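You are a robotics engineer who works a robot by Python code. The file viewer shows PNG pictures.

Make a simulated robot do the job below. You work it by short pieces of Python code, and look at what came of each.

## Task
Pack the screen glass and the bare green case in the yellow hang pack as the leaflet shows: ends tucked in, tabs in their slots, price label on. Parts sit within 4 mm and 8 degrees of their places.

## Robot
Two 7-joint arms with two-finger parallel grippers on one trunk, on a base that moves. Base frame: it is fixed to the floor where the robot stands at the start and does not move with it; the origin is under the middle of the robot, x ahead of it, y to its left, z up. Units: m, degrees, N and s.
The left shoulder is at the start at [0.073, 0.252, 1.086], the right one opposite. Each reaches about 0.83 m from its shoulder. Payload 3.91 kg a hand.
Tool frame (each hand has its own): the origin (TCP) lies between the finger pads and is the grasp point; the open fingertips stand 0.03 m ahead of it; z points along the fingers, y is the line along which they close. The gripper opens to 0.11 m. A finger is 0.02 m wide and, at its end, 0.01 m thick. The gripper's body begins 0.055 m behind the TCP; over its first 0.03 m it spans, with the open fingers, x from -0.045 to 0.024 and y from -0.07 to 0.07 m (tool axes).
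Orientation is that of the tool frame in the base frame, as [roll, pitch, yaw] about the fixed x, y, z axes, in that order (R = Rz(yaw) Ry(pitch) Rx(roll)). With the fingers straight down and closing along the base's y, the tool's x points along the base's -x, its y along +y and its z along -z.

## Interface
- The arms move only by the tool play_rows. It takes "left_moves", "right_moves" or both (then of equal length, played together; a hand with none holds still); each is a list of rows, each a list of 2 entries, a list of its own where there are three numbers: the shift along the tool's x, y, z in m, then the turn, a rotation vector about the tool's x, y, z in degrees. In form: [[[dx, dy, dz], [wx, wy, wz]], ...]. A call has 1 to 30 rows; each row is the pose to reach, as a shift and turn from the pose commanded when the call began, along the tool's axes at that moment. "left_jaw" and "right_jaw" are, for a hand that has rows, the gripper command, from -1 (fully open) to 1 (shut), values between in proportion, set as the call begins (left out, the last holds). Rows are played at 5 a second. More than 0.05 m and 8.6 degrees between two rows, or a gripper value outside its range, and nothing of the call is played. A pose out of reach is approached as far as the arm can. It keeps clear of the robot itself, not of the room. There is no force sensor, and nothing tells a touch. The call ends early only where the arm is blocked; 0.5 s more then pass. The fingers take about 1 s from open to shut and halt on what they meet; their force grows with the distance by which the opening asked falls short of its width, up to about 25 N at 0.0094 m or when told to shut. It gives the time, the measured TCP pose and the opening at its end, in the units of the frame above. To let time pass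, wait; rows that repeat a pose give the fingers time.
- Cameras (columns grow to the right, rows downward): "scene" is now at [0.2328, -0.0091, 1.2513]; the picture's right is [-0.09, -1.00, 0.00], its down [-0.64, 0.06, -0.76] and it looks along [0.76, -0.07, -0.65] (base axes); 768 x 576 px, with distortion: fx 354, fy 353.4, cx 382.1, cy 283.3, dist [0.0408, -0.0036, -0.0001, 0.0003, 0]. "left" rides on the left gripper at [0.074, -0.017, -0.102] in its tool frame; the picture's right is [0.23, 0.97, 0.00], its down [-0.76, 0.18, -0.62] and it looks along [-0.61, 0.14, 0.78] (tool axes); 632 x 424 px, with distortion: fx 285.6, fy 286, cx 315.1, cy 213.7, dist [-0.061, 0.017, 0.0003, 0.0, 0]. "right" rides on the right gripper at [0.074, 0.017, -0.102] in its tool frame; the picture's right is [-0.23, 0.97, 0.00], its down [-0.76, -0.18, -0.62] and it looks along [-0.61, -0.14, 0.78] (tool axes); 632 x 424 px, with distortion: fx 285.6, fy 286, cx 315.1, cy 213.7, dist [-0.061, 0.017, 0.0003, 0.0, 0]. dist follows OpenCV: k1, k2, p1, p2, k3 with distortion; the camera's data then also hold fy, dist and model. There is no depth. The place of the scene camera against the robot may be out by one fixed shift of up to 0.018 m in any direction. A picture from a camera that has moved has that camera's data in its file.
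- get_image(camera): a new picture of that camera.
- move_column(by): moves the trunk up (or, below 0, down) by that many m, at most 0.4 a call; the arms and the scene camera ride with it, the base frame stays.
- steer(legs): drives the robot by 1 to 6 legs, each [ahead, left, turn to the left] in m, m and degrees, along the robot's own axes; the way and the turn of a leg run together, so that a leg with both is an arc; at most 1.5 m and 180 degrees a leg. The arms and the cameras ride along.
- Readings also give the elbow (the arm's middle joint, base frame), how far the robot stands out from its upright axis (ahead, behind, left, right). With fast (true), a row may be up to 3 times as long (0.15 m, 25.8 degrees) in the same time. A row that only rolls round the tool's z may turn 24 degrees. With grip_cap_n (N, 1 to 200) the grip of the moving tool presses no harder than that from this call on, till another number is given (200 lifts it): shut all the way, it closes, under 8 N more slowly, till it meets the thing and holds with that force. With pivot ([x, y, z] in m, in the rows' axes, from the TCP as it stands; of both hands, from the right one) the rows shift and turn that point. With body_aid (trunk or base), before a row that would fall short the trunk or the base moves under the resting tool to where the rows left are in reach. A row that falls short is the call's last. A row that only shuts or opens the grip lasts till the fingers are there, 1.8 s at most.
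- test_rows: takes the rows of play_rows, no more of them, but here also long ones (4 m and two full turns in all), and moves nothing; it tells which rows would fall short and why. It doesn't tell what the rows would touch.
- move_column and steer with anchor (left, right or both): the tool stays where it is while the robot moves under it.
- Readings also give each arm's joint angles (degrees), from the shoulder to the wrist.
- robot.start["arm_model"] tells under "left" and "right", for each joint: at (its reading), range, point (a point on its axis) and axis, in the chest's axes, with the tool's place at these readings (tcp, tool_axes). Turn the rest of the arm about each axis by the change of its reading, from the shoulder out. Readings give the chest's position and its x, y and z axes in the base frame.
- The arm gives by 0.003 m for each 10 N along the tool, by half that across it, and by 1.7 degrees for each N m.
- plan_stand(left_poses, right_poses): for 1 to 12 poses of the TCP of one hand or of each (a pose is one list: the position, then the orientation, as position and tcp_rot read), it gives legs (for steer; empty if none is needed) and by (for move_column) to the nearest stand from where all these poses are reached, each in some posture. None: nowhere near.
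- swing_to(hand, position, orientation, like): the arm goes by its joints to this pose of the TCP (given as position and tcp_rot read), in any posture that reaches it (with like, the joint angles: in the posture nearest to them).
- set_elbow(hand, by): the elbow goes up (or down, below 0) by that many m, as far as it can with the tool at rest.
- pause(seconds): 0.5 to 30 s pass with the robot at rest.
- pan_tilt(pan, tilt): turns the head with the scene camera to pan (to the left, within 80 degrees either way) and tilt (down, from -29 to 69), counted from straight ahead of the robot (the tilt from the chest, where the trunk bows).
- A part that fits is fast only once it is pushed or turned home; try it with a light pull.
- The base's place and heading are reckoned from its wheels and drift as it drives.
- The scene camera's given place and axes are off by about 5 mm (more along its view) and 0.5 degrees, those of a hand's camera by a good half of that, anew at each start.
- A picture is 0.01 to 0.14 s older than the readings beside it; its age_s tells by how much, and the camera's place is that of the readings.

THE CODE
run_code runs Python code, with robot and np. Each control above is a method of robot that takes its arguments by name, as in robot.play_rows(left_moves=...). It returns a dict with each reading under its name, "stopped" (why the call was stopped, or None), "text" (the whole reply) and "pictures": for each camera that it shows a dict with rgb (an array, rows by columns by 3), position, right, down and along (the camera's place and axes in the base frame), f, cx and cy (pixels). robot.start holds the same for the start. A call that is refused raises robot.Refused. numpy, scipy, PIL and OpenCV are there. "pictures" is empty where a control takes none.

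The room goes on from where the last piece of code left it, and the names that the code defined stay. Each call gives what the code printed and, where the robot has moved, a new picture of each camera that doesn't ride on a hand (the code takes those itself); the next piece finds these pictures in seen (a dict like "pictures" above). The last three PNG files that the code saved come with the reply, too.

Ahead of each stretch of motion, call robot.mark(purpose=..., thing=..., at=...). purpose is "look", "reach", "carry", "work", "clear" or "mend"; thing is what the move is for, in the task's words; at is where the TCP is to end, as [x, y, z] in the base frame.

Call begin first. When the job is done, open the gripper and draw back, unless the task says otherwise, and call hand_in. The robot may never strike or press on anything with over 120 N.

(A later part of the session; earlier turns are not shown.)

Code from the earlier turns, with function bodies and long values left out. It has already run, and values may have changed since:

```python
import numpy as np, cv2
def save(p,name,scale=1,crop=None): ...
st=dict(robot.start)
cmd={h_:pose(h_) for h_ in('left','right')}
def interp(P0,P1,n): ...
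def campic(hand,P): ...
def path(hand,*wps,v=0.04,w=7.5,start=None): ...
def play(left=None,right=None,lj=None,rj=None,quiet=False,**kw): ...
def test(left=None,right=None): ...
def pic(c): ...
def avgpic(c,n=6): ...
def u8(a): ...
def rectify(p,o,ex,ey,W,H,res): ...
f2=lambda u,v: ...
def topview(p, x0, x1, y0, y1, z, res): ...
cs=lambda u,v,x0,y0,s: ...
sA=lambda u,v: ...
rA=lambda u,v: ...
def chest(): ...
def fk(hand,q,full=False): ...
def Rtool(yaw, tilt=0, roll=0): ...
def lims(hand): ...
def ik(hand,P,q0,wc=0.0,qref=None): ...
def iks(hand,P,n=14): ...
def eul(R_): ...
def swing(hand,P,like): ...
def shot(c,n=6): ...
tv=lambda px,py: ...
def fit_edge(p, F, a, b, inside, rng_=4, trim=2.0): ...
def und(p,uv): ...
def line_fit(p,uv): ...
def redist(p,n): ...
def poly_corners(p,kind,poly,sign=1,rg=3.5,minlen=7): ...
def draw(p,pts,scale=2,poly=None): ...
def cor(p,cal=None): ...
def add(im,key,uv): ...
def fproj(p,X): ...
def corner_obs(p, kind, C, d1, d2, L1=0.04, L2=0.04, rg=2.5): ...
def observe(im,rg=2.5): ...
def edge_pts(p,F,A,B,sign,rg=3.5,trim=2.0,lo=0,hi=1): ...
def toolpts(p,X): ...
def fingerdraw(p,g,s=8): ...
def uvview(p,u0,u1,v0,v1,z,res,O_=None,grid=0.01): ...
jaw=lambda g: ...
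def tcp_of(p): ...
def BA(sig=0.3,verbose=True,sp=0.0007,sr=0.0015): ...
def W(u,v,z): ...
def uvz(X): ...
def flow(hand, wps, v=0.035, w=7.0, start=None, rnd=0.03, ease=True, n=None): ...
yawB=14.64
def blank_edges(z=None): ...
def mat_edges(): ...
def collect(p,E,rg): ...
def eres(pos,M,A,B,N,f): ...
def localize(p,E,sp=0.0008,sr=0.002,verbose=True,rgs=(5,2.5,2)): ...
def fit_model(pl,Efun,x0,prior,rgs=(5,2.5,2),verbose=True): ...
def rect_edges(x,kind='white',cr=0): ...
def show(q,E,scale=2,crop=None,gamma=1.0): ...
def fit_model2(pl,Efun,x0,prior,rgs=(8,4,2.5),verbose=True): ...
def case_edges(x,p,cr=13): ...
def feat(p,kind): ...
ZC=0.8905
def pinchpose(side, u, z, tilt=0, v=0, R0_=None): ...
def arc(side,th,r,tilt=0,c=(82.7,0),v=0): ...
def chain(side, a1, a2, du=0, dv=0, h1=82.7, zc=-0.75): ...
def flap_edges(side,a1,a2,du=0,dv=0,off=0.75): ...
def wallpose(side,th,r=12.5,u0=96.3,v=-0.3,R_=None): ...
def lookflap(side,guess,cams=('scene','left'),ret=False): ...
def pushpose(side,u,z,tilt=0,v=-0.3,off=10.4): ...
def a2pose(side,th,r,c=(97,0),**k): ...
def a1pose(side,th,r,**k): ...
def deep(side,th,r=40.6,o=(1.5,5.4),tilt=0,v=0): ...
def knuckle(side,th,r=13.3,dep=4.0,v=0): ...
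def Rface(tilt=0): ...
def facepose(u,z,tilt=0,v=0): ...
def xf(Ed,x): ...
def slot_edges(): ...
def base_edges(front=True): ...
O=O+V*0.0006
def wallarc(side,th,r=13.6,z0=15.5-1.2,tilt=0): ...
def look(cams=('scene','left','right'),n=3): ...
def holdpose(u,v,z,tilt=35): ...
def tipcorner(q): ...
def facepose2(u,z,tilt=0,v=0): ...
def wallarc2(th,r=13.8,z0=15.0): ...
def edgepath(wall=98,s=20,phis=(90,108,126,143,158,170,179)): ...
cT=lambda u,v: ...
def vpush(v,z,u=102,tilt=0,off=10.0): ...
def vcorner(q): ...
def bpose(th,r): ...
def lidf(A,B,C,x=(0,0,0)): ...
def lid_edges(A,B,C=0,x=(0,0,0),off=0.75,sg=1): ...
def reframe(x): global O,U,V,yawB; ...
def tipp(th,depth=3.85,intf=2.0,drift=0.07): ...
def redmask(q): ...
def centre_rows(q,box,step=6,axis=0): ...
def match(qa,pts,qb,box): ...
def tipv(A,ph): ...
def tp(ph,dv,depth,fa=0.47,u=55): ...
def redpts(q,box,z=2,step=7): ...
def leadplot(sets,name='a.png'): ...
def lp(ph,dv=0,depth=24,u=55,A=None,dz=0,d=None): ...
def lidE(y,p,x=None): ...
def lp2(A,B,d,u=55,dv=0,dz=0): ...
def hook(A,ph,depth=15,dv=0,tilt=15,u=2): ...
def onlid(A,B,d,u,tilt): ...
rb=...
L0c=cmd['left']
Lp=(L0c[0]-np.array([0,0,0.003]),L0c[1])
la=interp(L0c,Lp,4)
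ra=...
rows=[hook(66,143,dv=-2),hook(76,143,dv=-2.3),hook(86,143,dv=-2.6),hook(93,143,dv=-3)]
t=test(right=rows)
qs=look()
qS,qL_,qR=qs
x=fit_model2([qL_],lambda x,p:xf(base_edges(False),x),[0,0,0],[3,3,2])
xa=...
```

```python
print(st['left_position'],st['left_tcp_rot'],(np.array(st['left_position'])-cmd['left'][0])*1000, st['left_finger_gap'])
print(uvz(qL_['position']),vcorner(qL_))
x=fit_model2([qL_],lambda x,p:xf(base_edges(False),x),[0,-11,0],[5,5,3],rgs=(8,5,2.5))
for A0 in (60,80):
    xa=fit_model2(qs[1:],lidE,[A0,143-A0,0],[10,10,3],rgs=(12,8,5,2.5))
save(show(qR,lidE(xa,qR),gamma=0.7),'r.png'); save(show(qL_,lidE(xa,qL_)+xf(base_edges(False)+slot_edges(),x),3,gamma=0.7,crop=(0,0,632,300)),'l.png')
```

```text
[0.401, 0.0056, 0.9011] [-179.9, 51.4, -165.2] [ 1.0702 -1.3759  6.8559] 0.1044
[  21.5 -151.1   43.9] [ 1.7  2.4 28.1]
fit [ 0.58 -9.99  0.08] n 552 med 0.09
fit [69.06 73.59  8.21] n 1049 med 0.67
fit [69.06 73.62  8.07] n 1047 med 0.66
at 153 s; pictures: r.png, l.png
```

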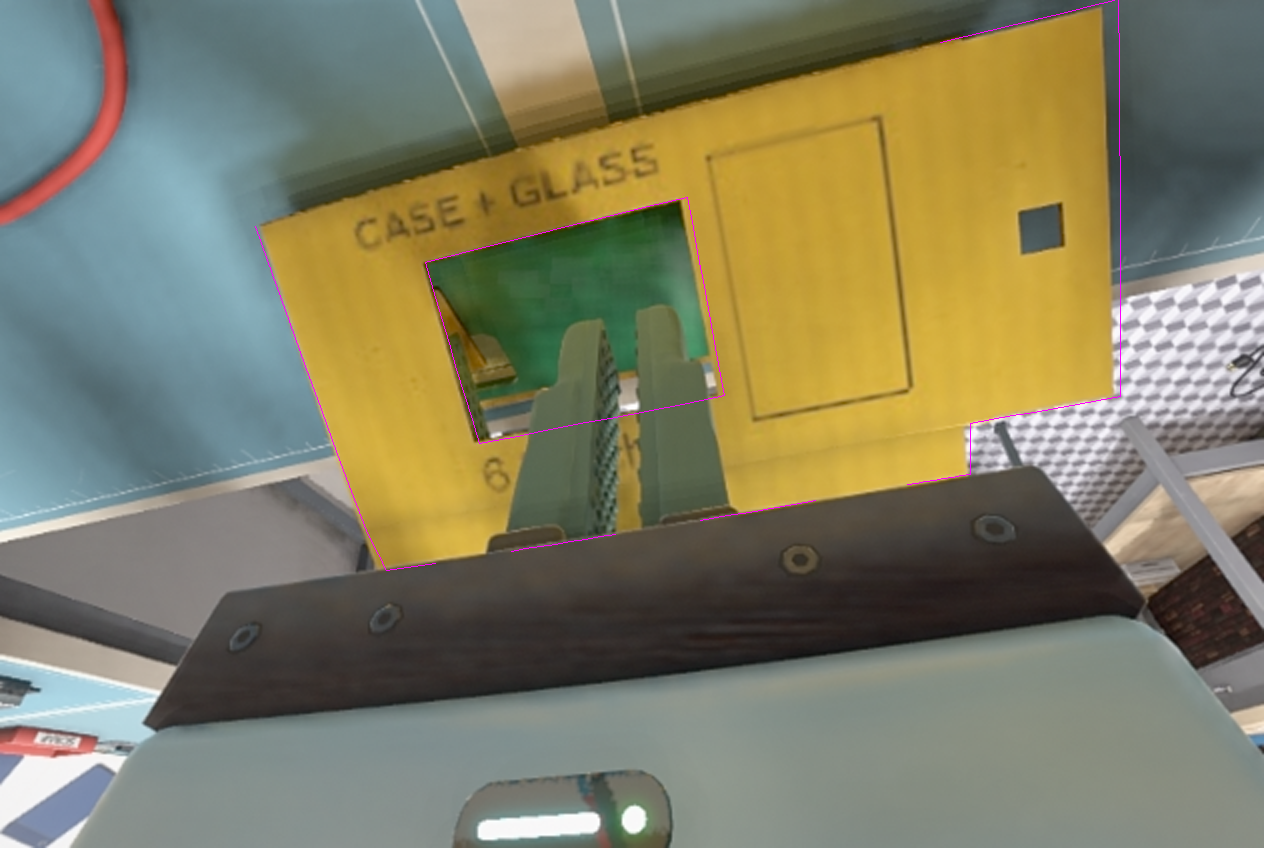

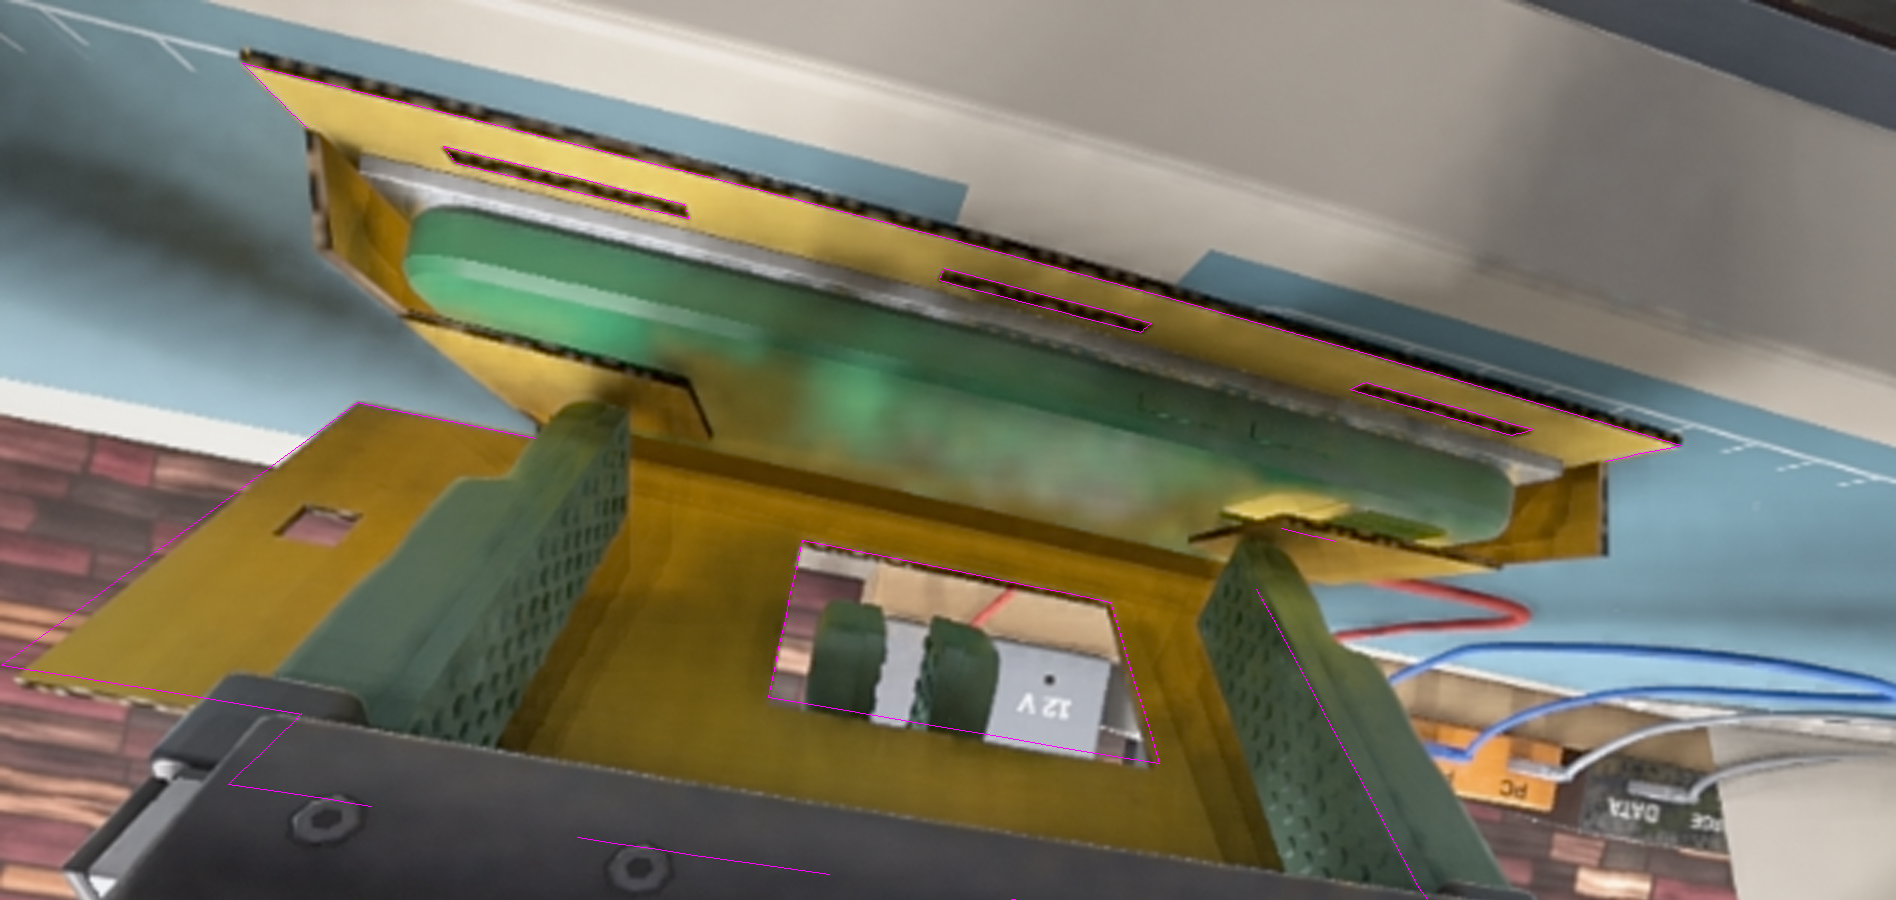

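```python
reframe(x); x=np.zeros(3); print(O,yawB)
def corner(P,sx=-1): return uvz(P[0]+P[1]@np.array([sx*0.01,0,0.03]))+np.array([0,0,1.2])
print(corner(cmd['right']),corner(cmd['left'],1))
def arcB(ph,d,A=72,u=62,tilt=0,dz=0):
    a,p_=np.radians([A,ph])
    return vpush(42.8+16.6*np.cos(a)+d*np.cos(p_)+0.75*np.sin(p_)+1.0,0.75+16.6*np.sin(a)+d*np.sin(p_)-0.75*np.cos(p_)+dz,u,tilt)
def sidepose(u,v,z,tilt=10):
    R_=Rtool(yawB-90,tilt); return W(u,v,ZC-0.03+z/1000)-R_[:,2]*0.03,R_
R1=vpush(0,64,2,15); R2=vpush(8,80,14,12); R3=arcB(127,74,u=62,tilt=4)
rr=flow('right',[R1,R2,R3],v=0.02,rnd=0.012,n=10)
L0c=cmd['left']
L1=(L0c[0]+np.array([0,0,0.020]),L0c[1]); L2=holdpose(-8,-55,36,44); L3=holdpose(-35,-82,48,32)
ll=[L0c]+flow('left',[L1,L2,L3],v=0.02,rnd=0.008,n=9)
print(test(left=ll,right=rr))
for a_,b_ in zip(ll,rr): print(corner(a_,1),corner(b_))
```

```text
[0.4153 0.0104 0.8617] 12.99394079956511
[ 1.4 -7.3 43.8] [-0.5  0.8  6.8]
every row is in reach
[-0.5  0.8  6.8] [ 1.5 -5.8 47.8]
[-0.5  0.8 12.7] [ 1.8 -2.7 56.5]
[-0.7 -0.5 24.3] [ 4.2  1.  65.8]
[ -2.4 -12.9  29. ] [ 9.5  5.  73.9]
[ -4.4 -28.1  31.5] [17.2  7.2 78.7]
[ -6.4 -43.3  34. ] [27.3  7.1 78.8]
[-10.9 -57.3  37.2] [38.   6.5 77.9]
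[-21.4 -68.3  41.8] [48.7  5.8 77.1]
[-30.7 -77.6  46. ] [57.7  5.3 76.4]
[-35. -82.  48.] [62.   5.  76.1]
at 153 s; pictures: scene
```

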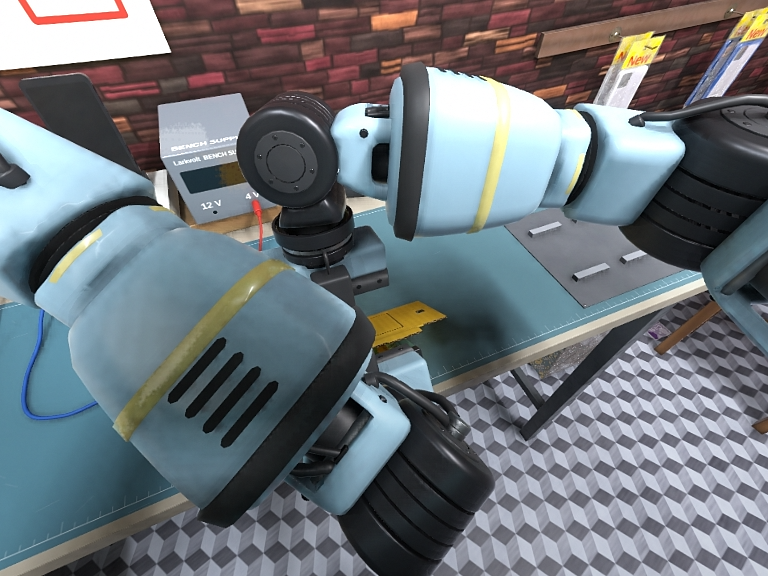

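```python
robot.mark(purpose='clear',thing='end flaps of the yellow hang pack',at=list(map(float,ll[-1][0])))
play(left=ll,right=rr)
qs=look(); qS,qL_,qR=qs
x=fit_model2([qL_],lambda x,p:xf(base_edges(False),x),[0,0,0],[5,5,3],rgs=(12,8,5,2.5))
for A0,B0 in ((55,80),(65,80)):
    xa=fit_model2(qs[1:],lidE,[A0,B0,0],[10,10,3],rgs=(14,8,5,2.5))
save(show(qR,lidE(xa,qR),gamma=0.7),'r.png'); save(show(qL_,lidE(xa,qL_)+xf(base_edges(False)+slot_edges(),x),2,gamma=0.7),'l.png')
```

```text
left pos [0.3208 0.0238 0.9397] err mm [ 0.5 -0.6  0.5] rot err [-0.2 -0.1 -0.3] gap 0.1045 q [136.8, 3.3, -101.2, 137.0, 76.5, -96.7, 146.1]
right pos [ 0.447  -0.0459  0.9653] err mm [ 1.2  0.2 -0.5] rot err [ 0.  -0.2  0. ] gap 0.0078 q [122.0, 21.0, -84.8, 103.4, 97.5, -96.7, -109.8]
fit [ -0.7  -10.92   0.72] n 143 med 0.04
fit [69.49 54.81  6.38] n 717 med 0.48
fit [69.48 54.81  6.4 ] n 716 med 0.47
at 155 s; pictures: scene, r.png, l.png
```

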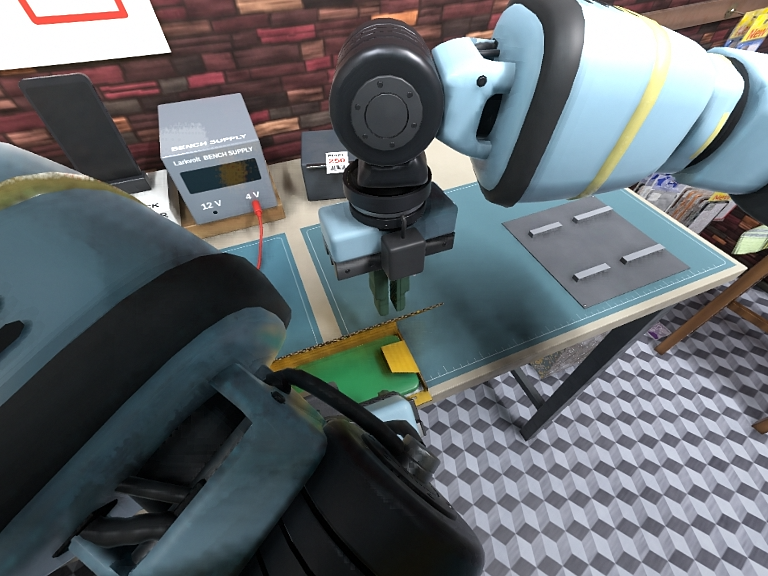

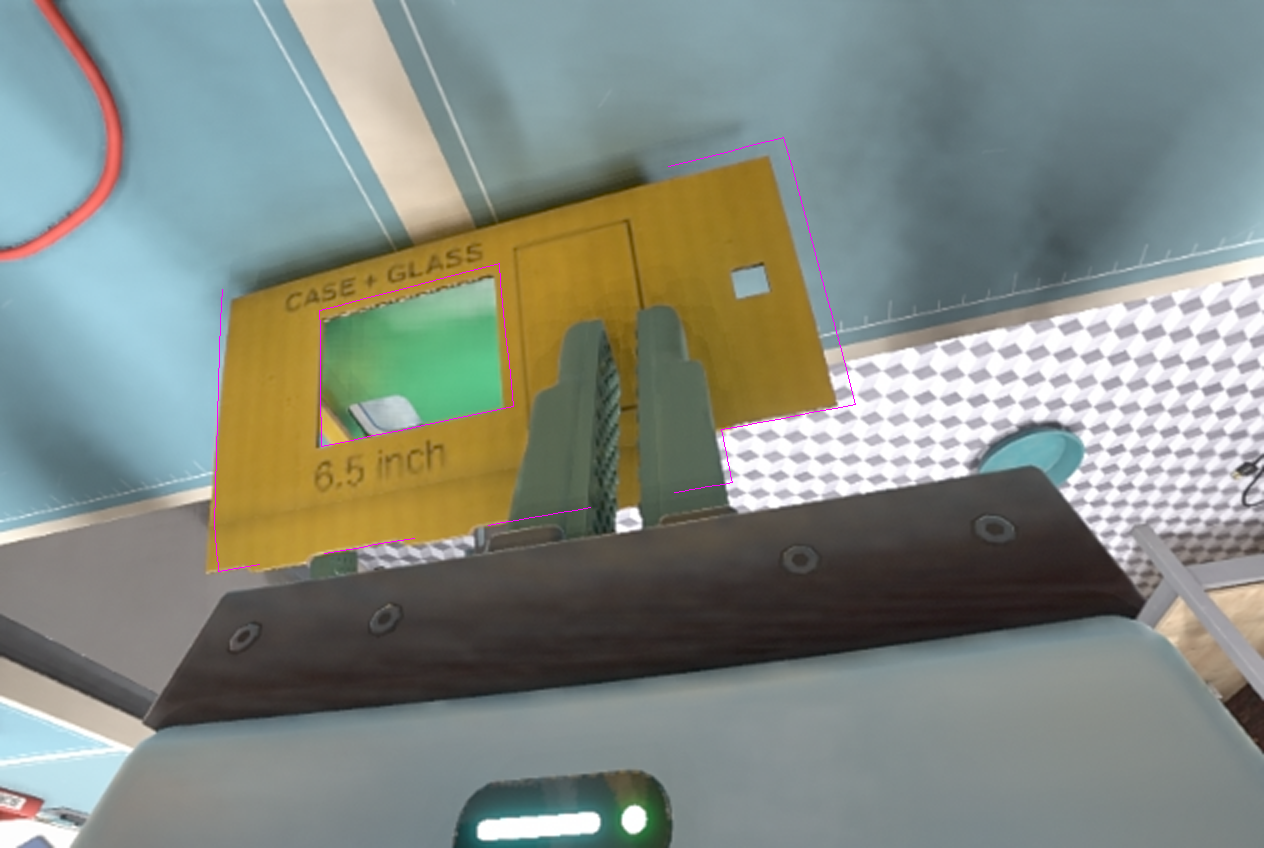

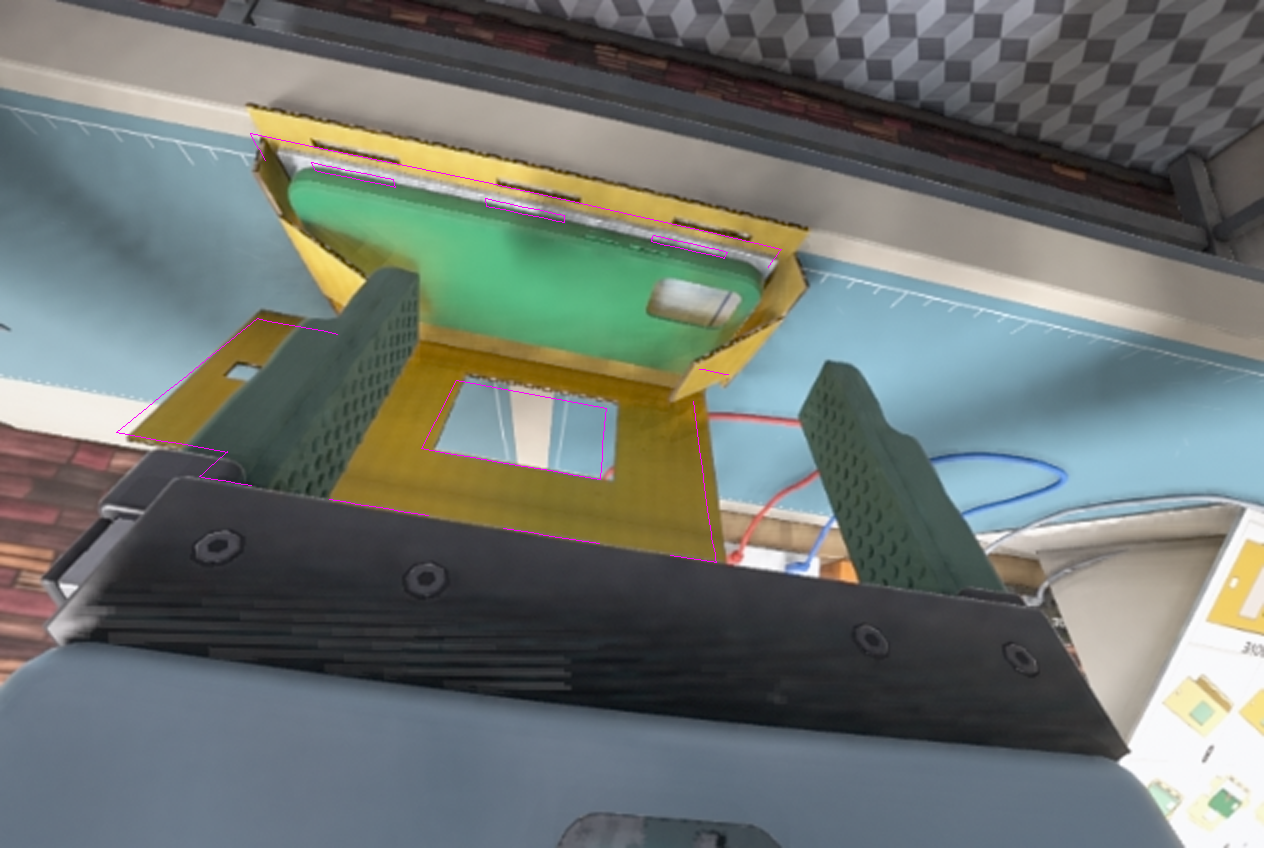

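```python
x=fit_model2([qL_],lambda x,p:xf(base_edges(False)+slot_edges(),x),[-2,-22,0],[5,5,3],rgs=(8,5,2.5))
xa=fit_model2(qs[1:],lidE,[55,72,0],[10,10,3],rgs=(14,8,5,2.5))
Oold=(O.copy(),yawB)
reframe(x); x=np.zeros(3)
fl={}
for sd in (-1,1):
    fl[sd]=fit_model2([qL_,qS] if sd>0 else [qL_],lambda y,p:flap_edges(sd,y[0],y[1],off=0),[80,55],[15,15],rgs=(10,6,3))
E=lidE(xa,qL_)+base_edges(False)+slot_edges()+flap_edges(-1,*fl[-1],off=0)+flap_edges(1,*fl[1],off=0)
save(show(qR,lidE(xa,qR),gamma=0.7),'r.png'); save(show(qL_,E,4,gamma=0.7,crop=(50,30,450,300)),'l.png'); save(show(qS,E,5,crop=(250,270,470,430)),'s.png')
```

```text
fit [ -3.86 -21.68   0.74] n 565 med 0.08
fit [48.08 71.2  15.76] n 1120 med 0.35
fit [59.12 61.68] n 132 med 0.45
fit [95.36 37.48] n 145 med 0.27
at 155 s; pictures: r.png, l.png, s.png
```

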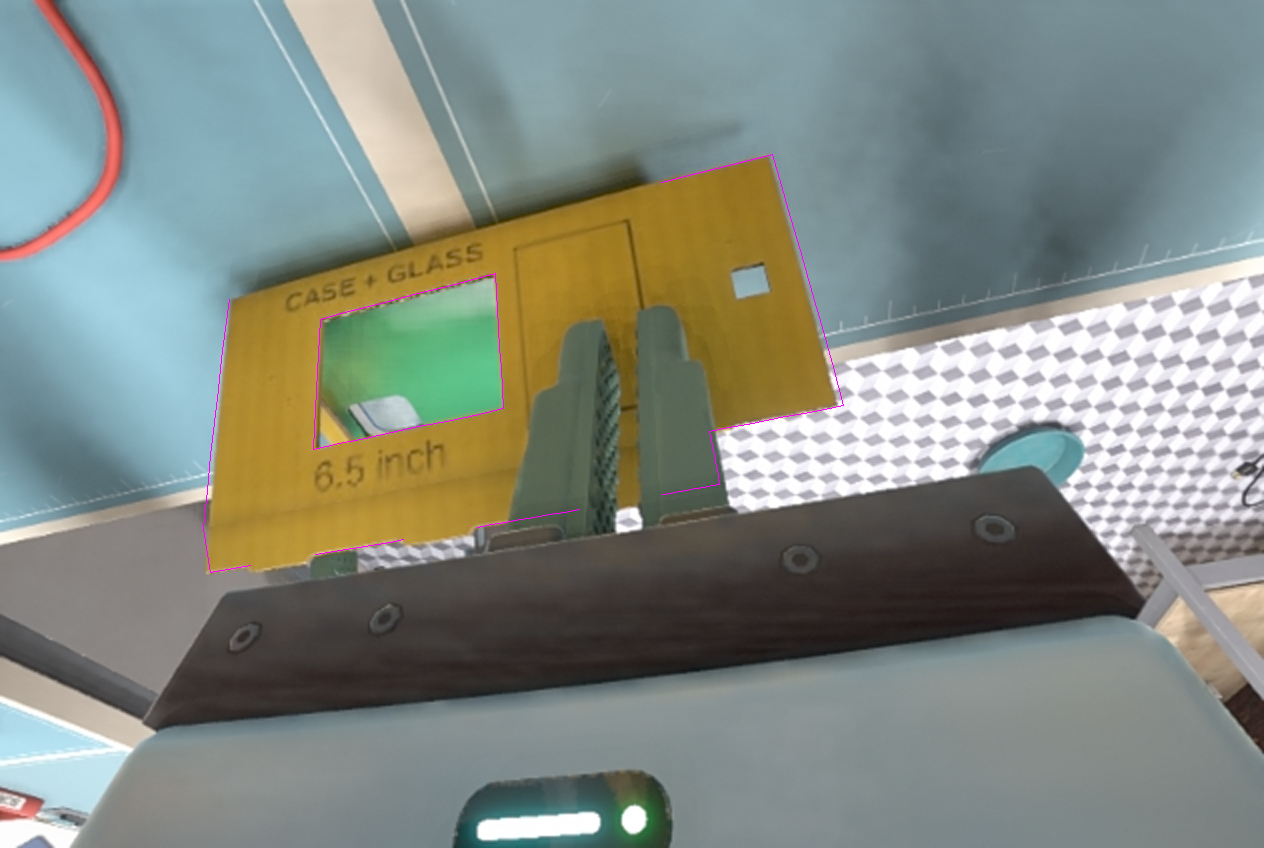

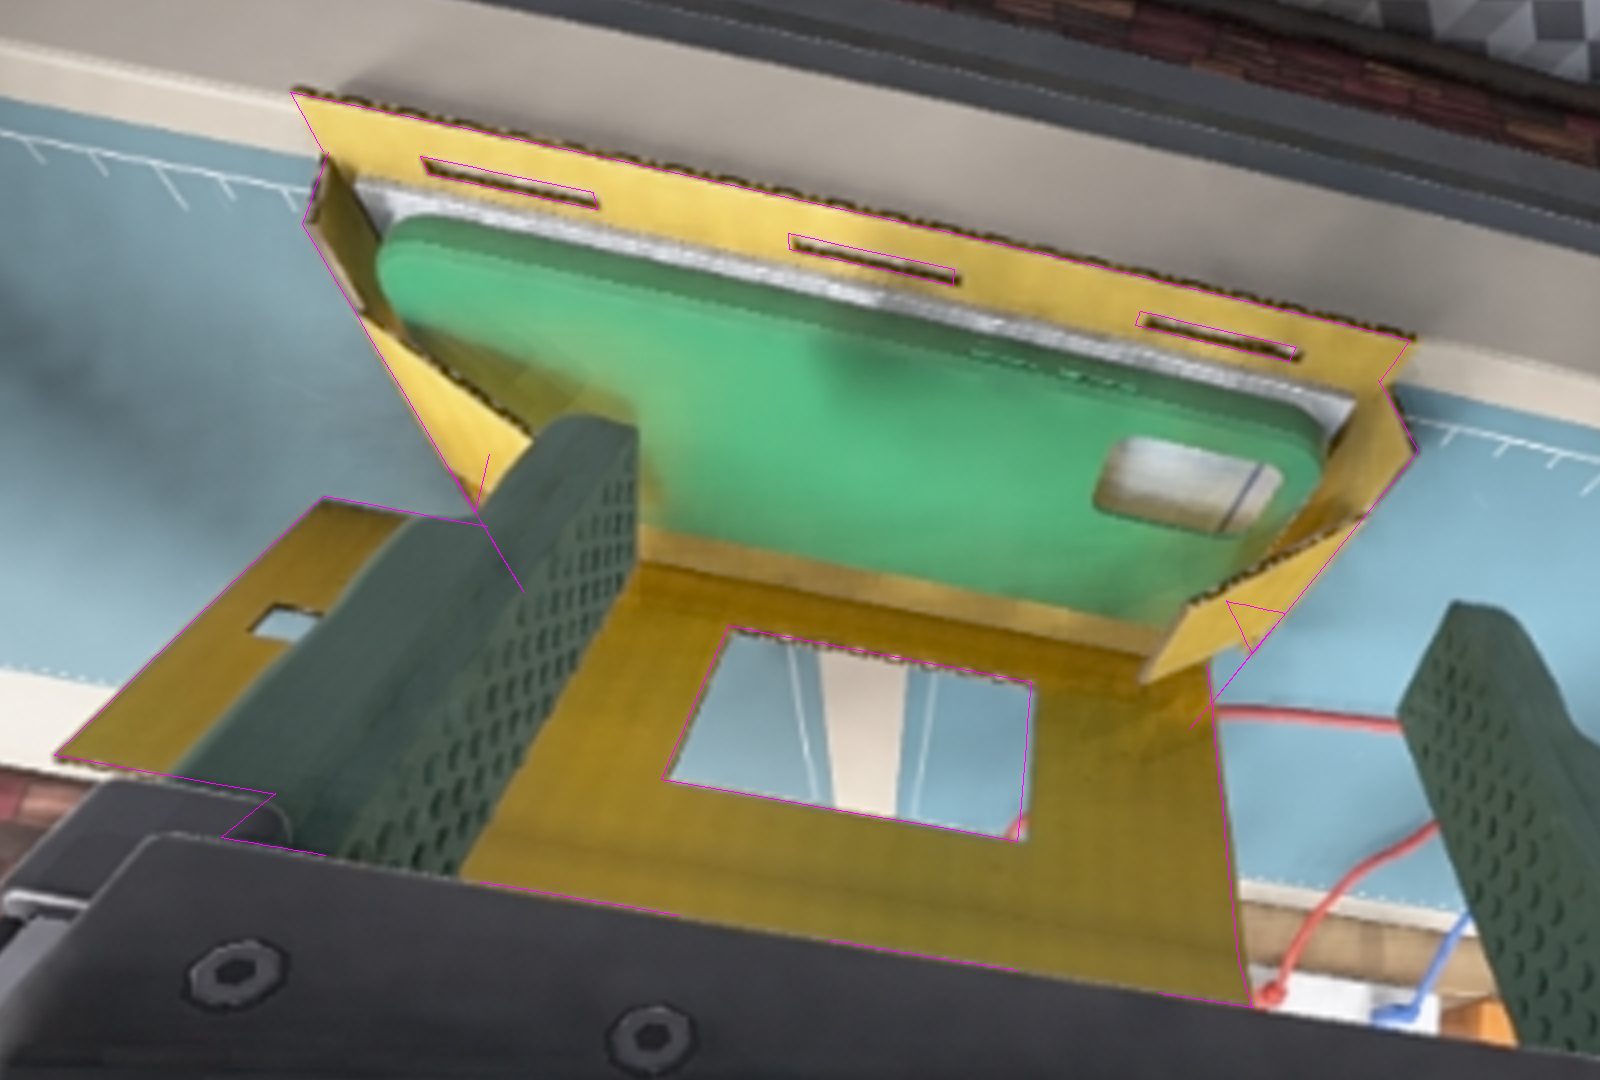

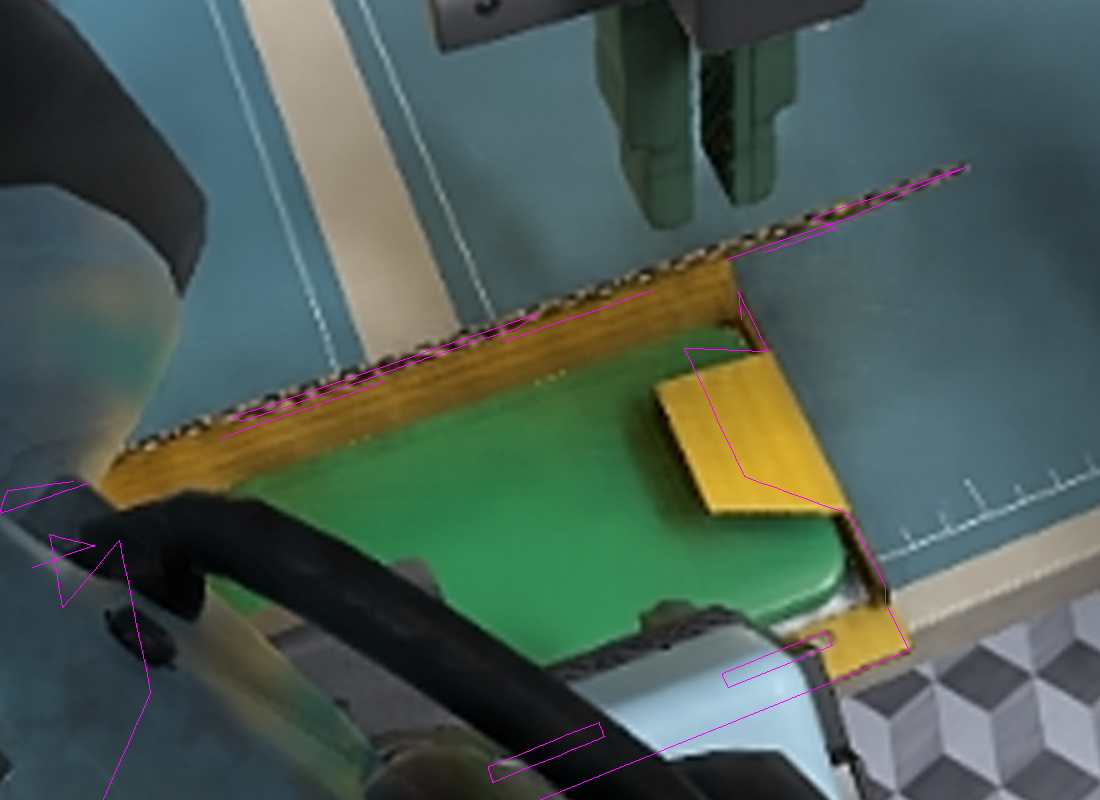

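```python
print(corner(cmd['right']),corner(cmd['left'],1))
ll=flow('left',[holdpose(-4,-63,12,47),holdpose(0,-59,-1.6,50)],v=0.02,rnd=0.008)
ll+=flow('left',[holdpose(0,-22.7,-1.9,50)],v=0.007,start=ll[-1])
n=len(ll); Rc0=cmd['right']; c0=corner(Rc0)
k=6
rr=[Rc0]*(n-k)+interp(Rc0,vpush(c0[1],62,62,0),k)
t=test(left=ll,right=rr); print(n,t); assert t.startswith('every')
robot.mark(purpose='mend',thing='yellow hang pack (push back from the table edge)',at=list(map(float,ll[-1][0])))
play(left=ll,right=rr)
qs=look(); qS,qL_,qR=qs
x=fit_model2([qL_],lambda x,p:xf(base_edges(False)+slot_edges(),x),[0,32,0],[5,5,3],rgs=(12,8,5,2.5))
xa=fit_model2(qs[1:],lidE,[58,82,0],[10,10,3],rgs=(14,8,5,2.5))
save(show(qR,lidE(xa,qR),gamma=0.7),'r.png'); save(show(qL_,lidE(xa,qL_)+xf(base_edges(False)+slot_edges(),x),2,gamma=0.7),'l.png')
```

```text
[66.2 25.8 76.1] [-31.9 -59.9  48. ]
12 every row is in reach
left pos [ 0.3529 -0.0004  0.8889] err mm [-2.3 -0.4  3.4] rot err [-0.2 -0.2  0.1] gap 0.1045 q [127.5, -8.5, -114.5, 127.9, 56.9, -109.0, 152.1]
right pos [ 0.4423 -0.0418  0.952 ] err mm [-0.5  0.6 -0.5] rot err [ 0.  -0.2 -0.2] gap 0.0078 q [119.9, 21.3, -85.7, 106.7, 92.1, -94.2, -108.1]
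fit [-2.93 16.22 -1.29] n 422 med 0.13
fit [48.83 87.24 -4.8 ] n 538 med 1.19
at 159 s; pictures: scene, r.png, l.png
```

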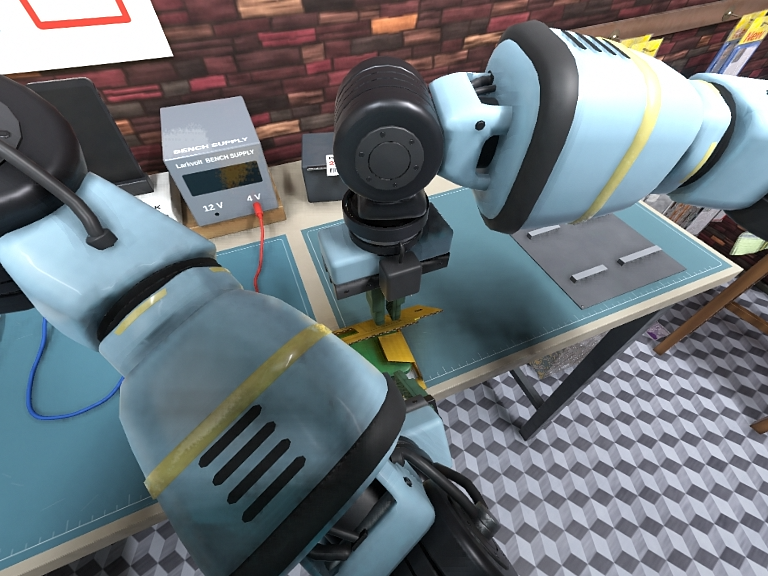

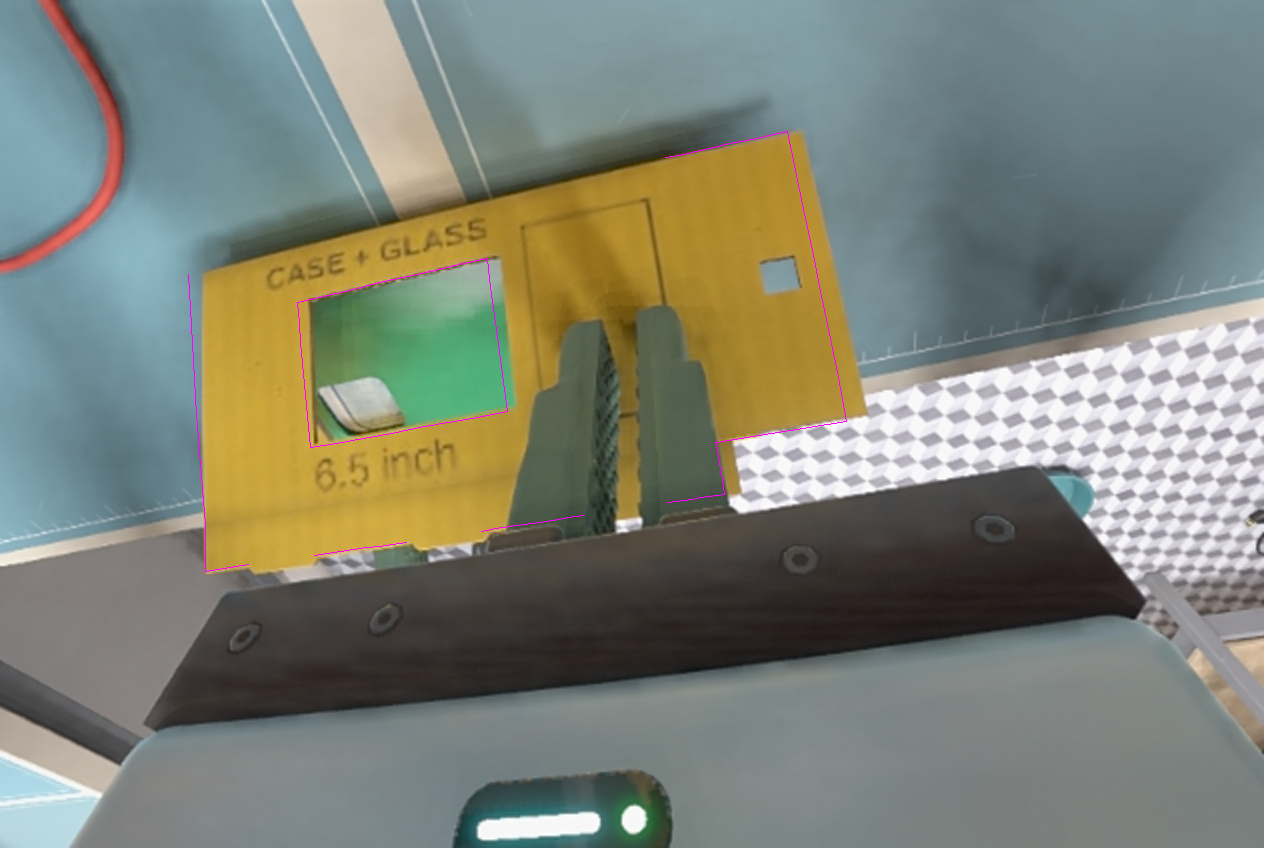

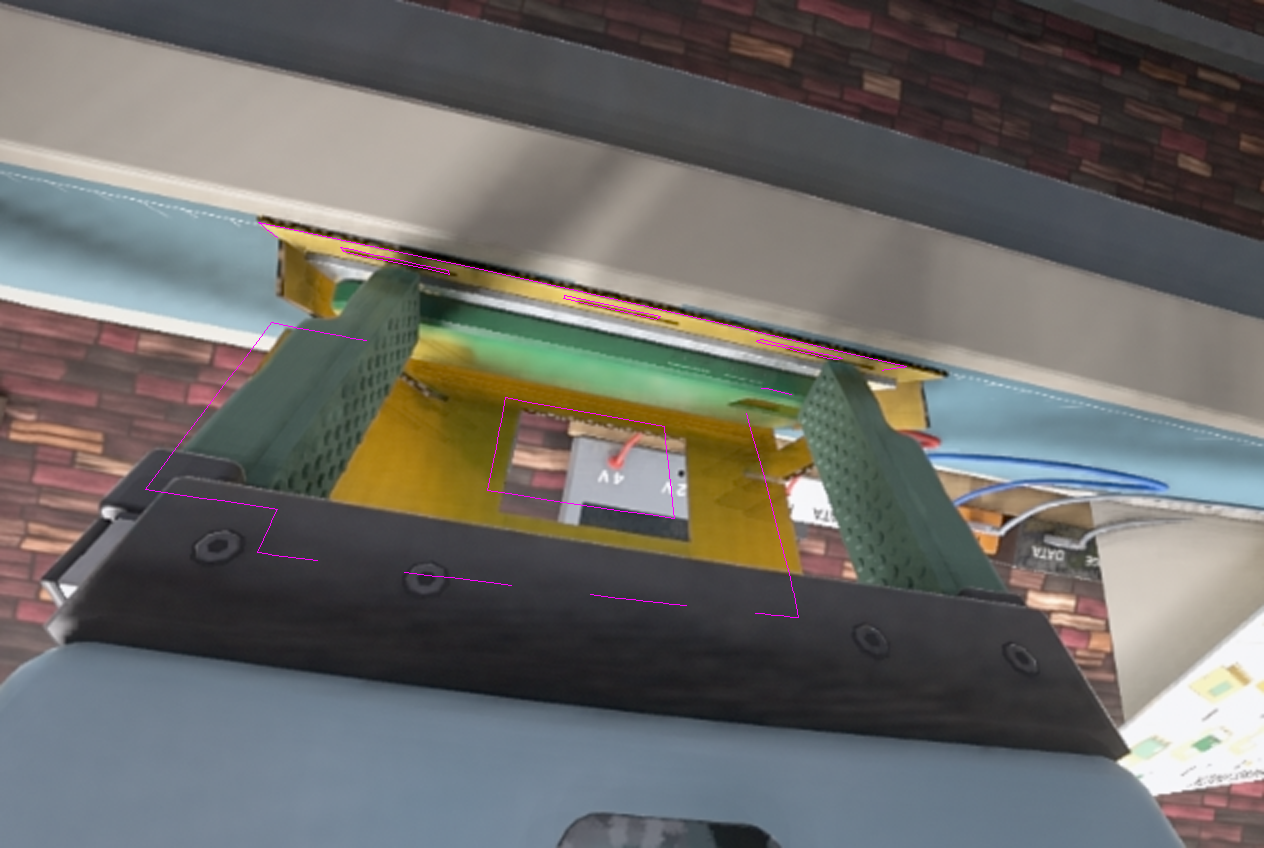

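```python
qraw=cor(shot('left',3)); print(uvz(qraw['position']),uvz(qL_['position']),vcorner(qraw),vcorner(qL_))
y6=fit_model2([qR,qS],lambda y,p:lidE(y[:3],p,y[3:]),[50,85,0,0,17,-1],[10,10,3,5,5,3],rgs=(8,5,2.5))
for qq_ in (qraw,qL_):
    for v0 in (14,18,22):
        x=fit_model2([qq_],lambda x,p:xf(base_edges(False)+slot_edges(),x),[0,v0,-1],[5,5,3],rgs=(8,5,2.5))
save(show(qraw,xf(base_edges(False)+slot_edges(),x),4,gamma=0.7,crop=(110,90,490,270)),'l.png'); save(show(qS,xf(base_edges(False),x),6,crop=(300,270,470,420)),'s.png')
```

```text
[  15.2 -167.1   35.5] [  13.2 -175.3   35.5] [ -0.7 -13.6  16. ] [ -9.2 -22.5  17.3]
fit [45.29 86.46  0.04  1.5  14.41 -1.08] n 1067 med 0.26
fit [ 4.82 20.4  -1.37] n 442 med 0.1
fit [ 4.8  20.41 -1.38] n 447 med 0.11
fit [ 4.78 20.41 -1.37] n 447 med 0.1
fit [-2.94 16.22 -1.3 ] n 421 med 0.12
fit [-2.94 16.22 -1.29] n 422 med 0.13
fit [-2.93 16.22 -1.29] n 422 med 0.13
at 159 s; pictures: l.png, s.png
```

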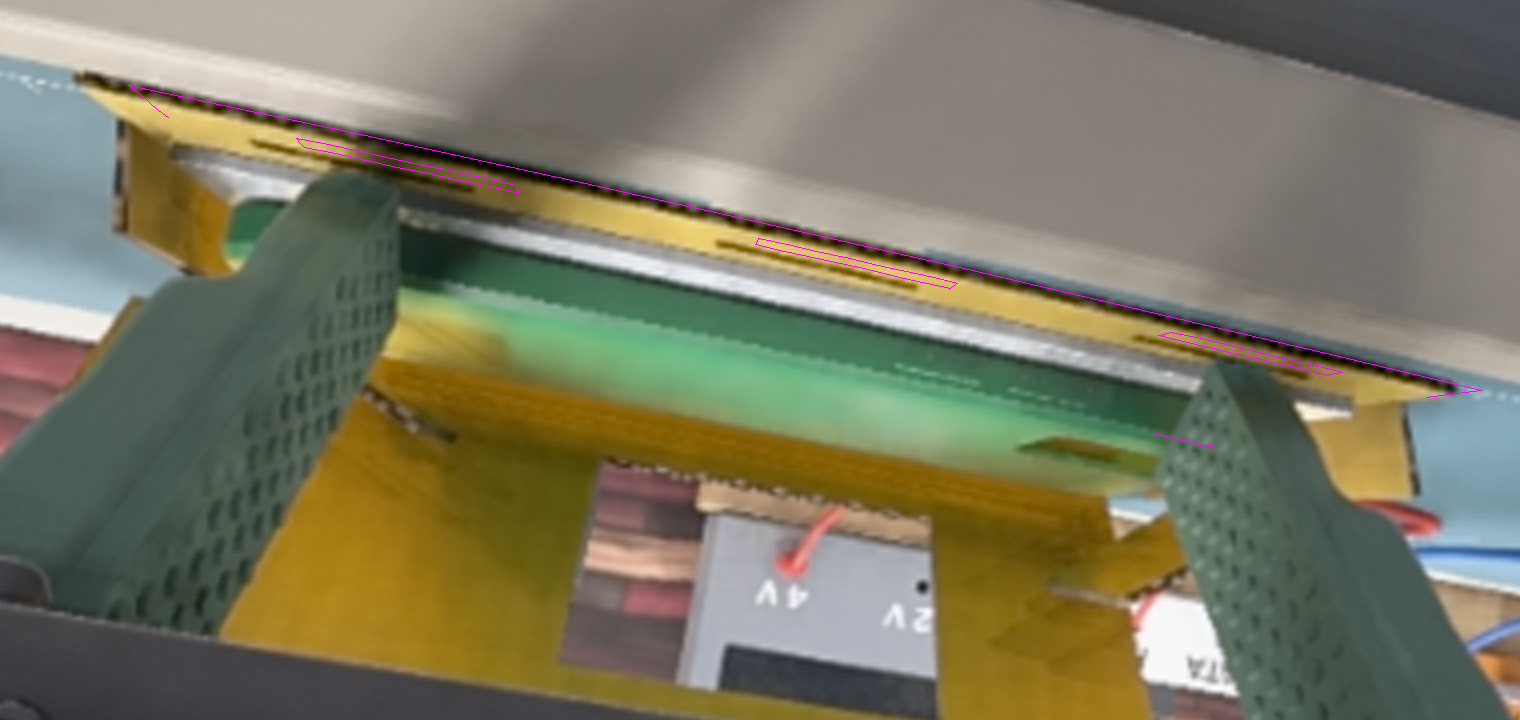

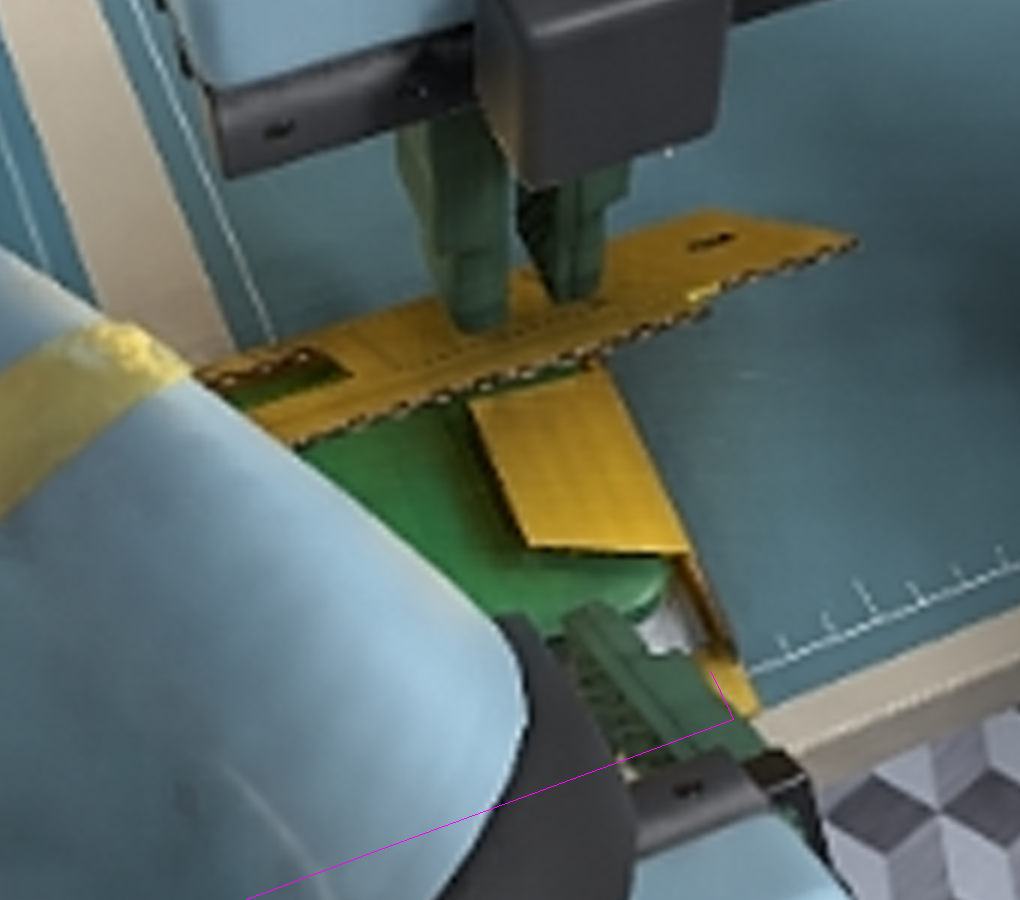

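```python
reframe(y6[3:]); x=np.zeros(3); xa=y6[:3]
EL=base_edges(False)+slot_edges()+lidE(xa,qraw)+flap_edges(1,95,62,off=0)[:1]
ql=localize(shot('left',6),EL,sp=0.003,sr=0.01,rgs=(14,10,5,2.5))
print(uvz(ql['position']),vcorner(ql))
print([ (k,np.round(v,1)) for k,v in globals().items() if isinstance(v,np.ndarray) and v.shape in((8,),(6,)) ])
save(show(ql,EL,4,gamma=0.8,crop=(110,90,490,290)),'l.png')
save(uvview(qS,0.0,0.11,-0.07,0.06,0.8735,0.00015),'s.png')
save(uvview(qR,-0.1,0.1,-0.07,0.06,0.8735,0.0002),'r.png')
```

```text
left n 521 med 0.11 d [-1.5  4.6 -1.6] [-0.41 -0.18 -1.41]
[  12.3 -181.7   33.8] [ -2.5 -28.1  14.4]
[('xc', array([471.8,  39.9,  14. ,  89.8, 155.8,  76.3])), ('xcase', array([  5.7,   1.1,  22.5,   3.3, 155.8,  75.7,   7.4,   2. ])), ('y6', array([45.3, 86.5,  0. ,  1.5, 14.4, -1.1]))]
at 159 s; pictures: l.png, s.png, r.png
```

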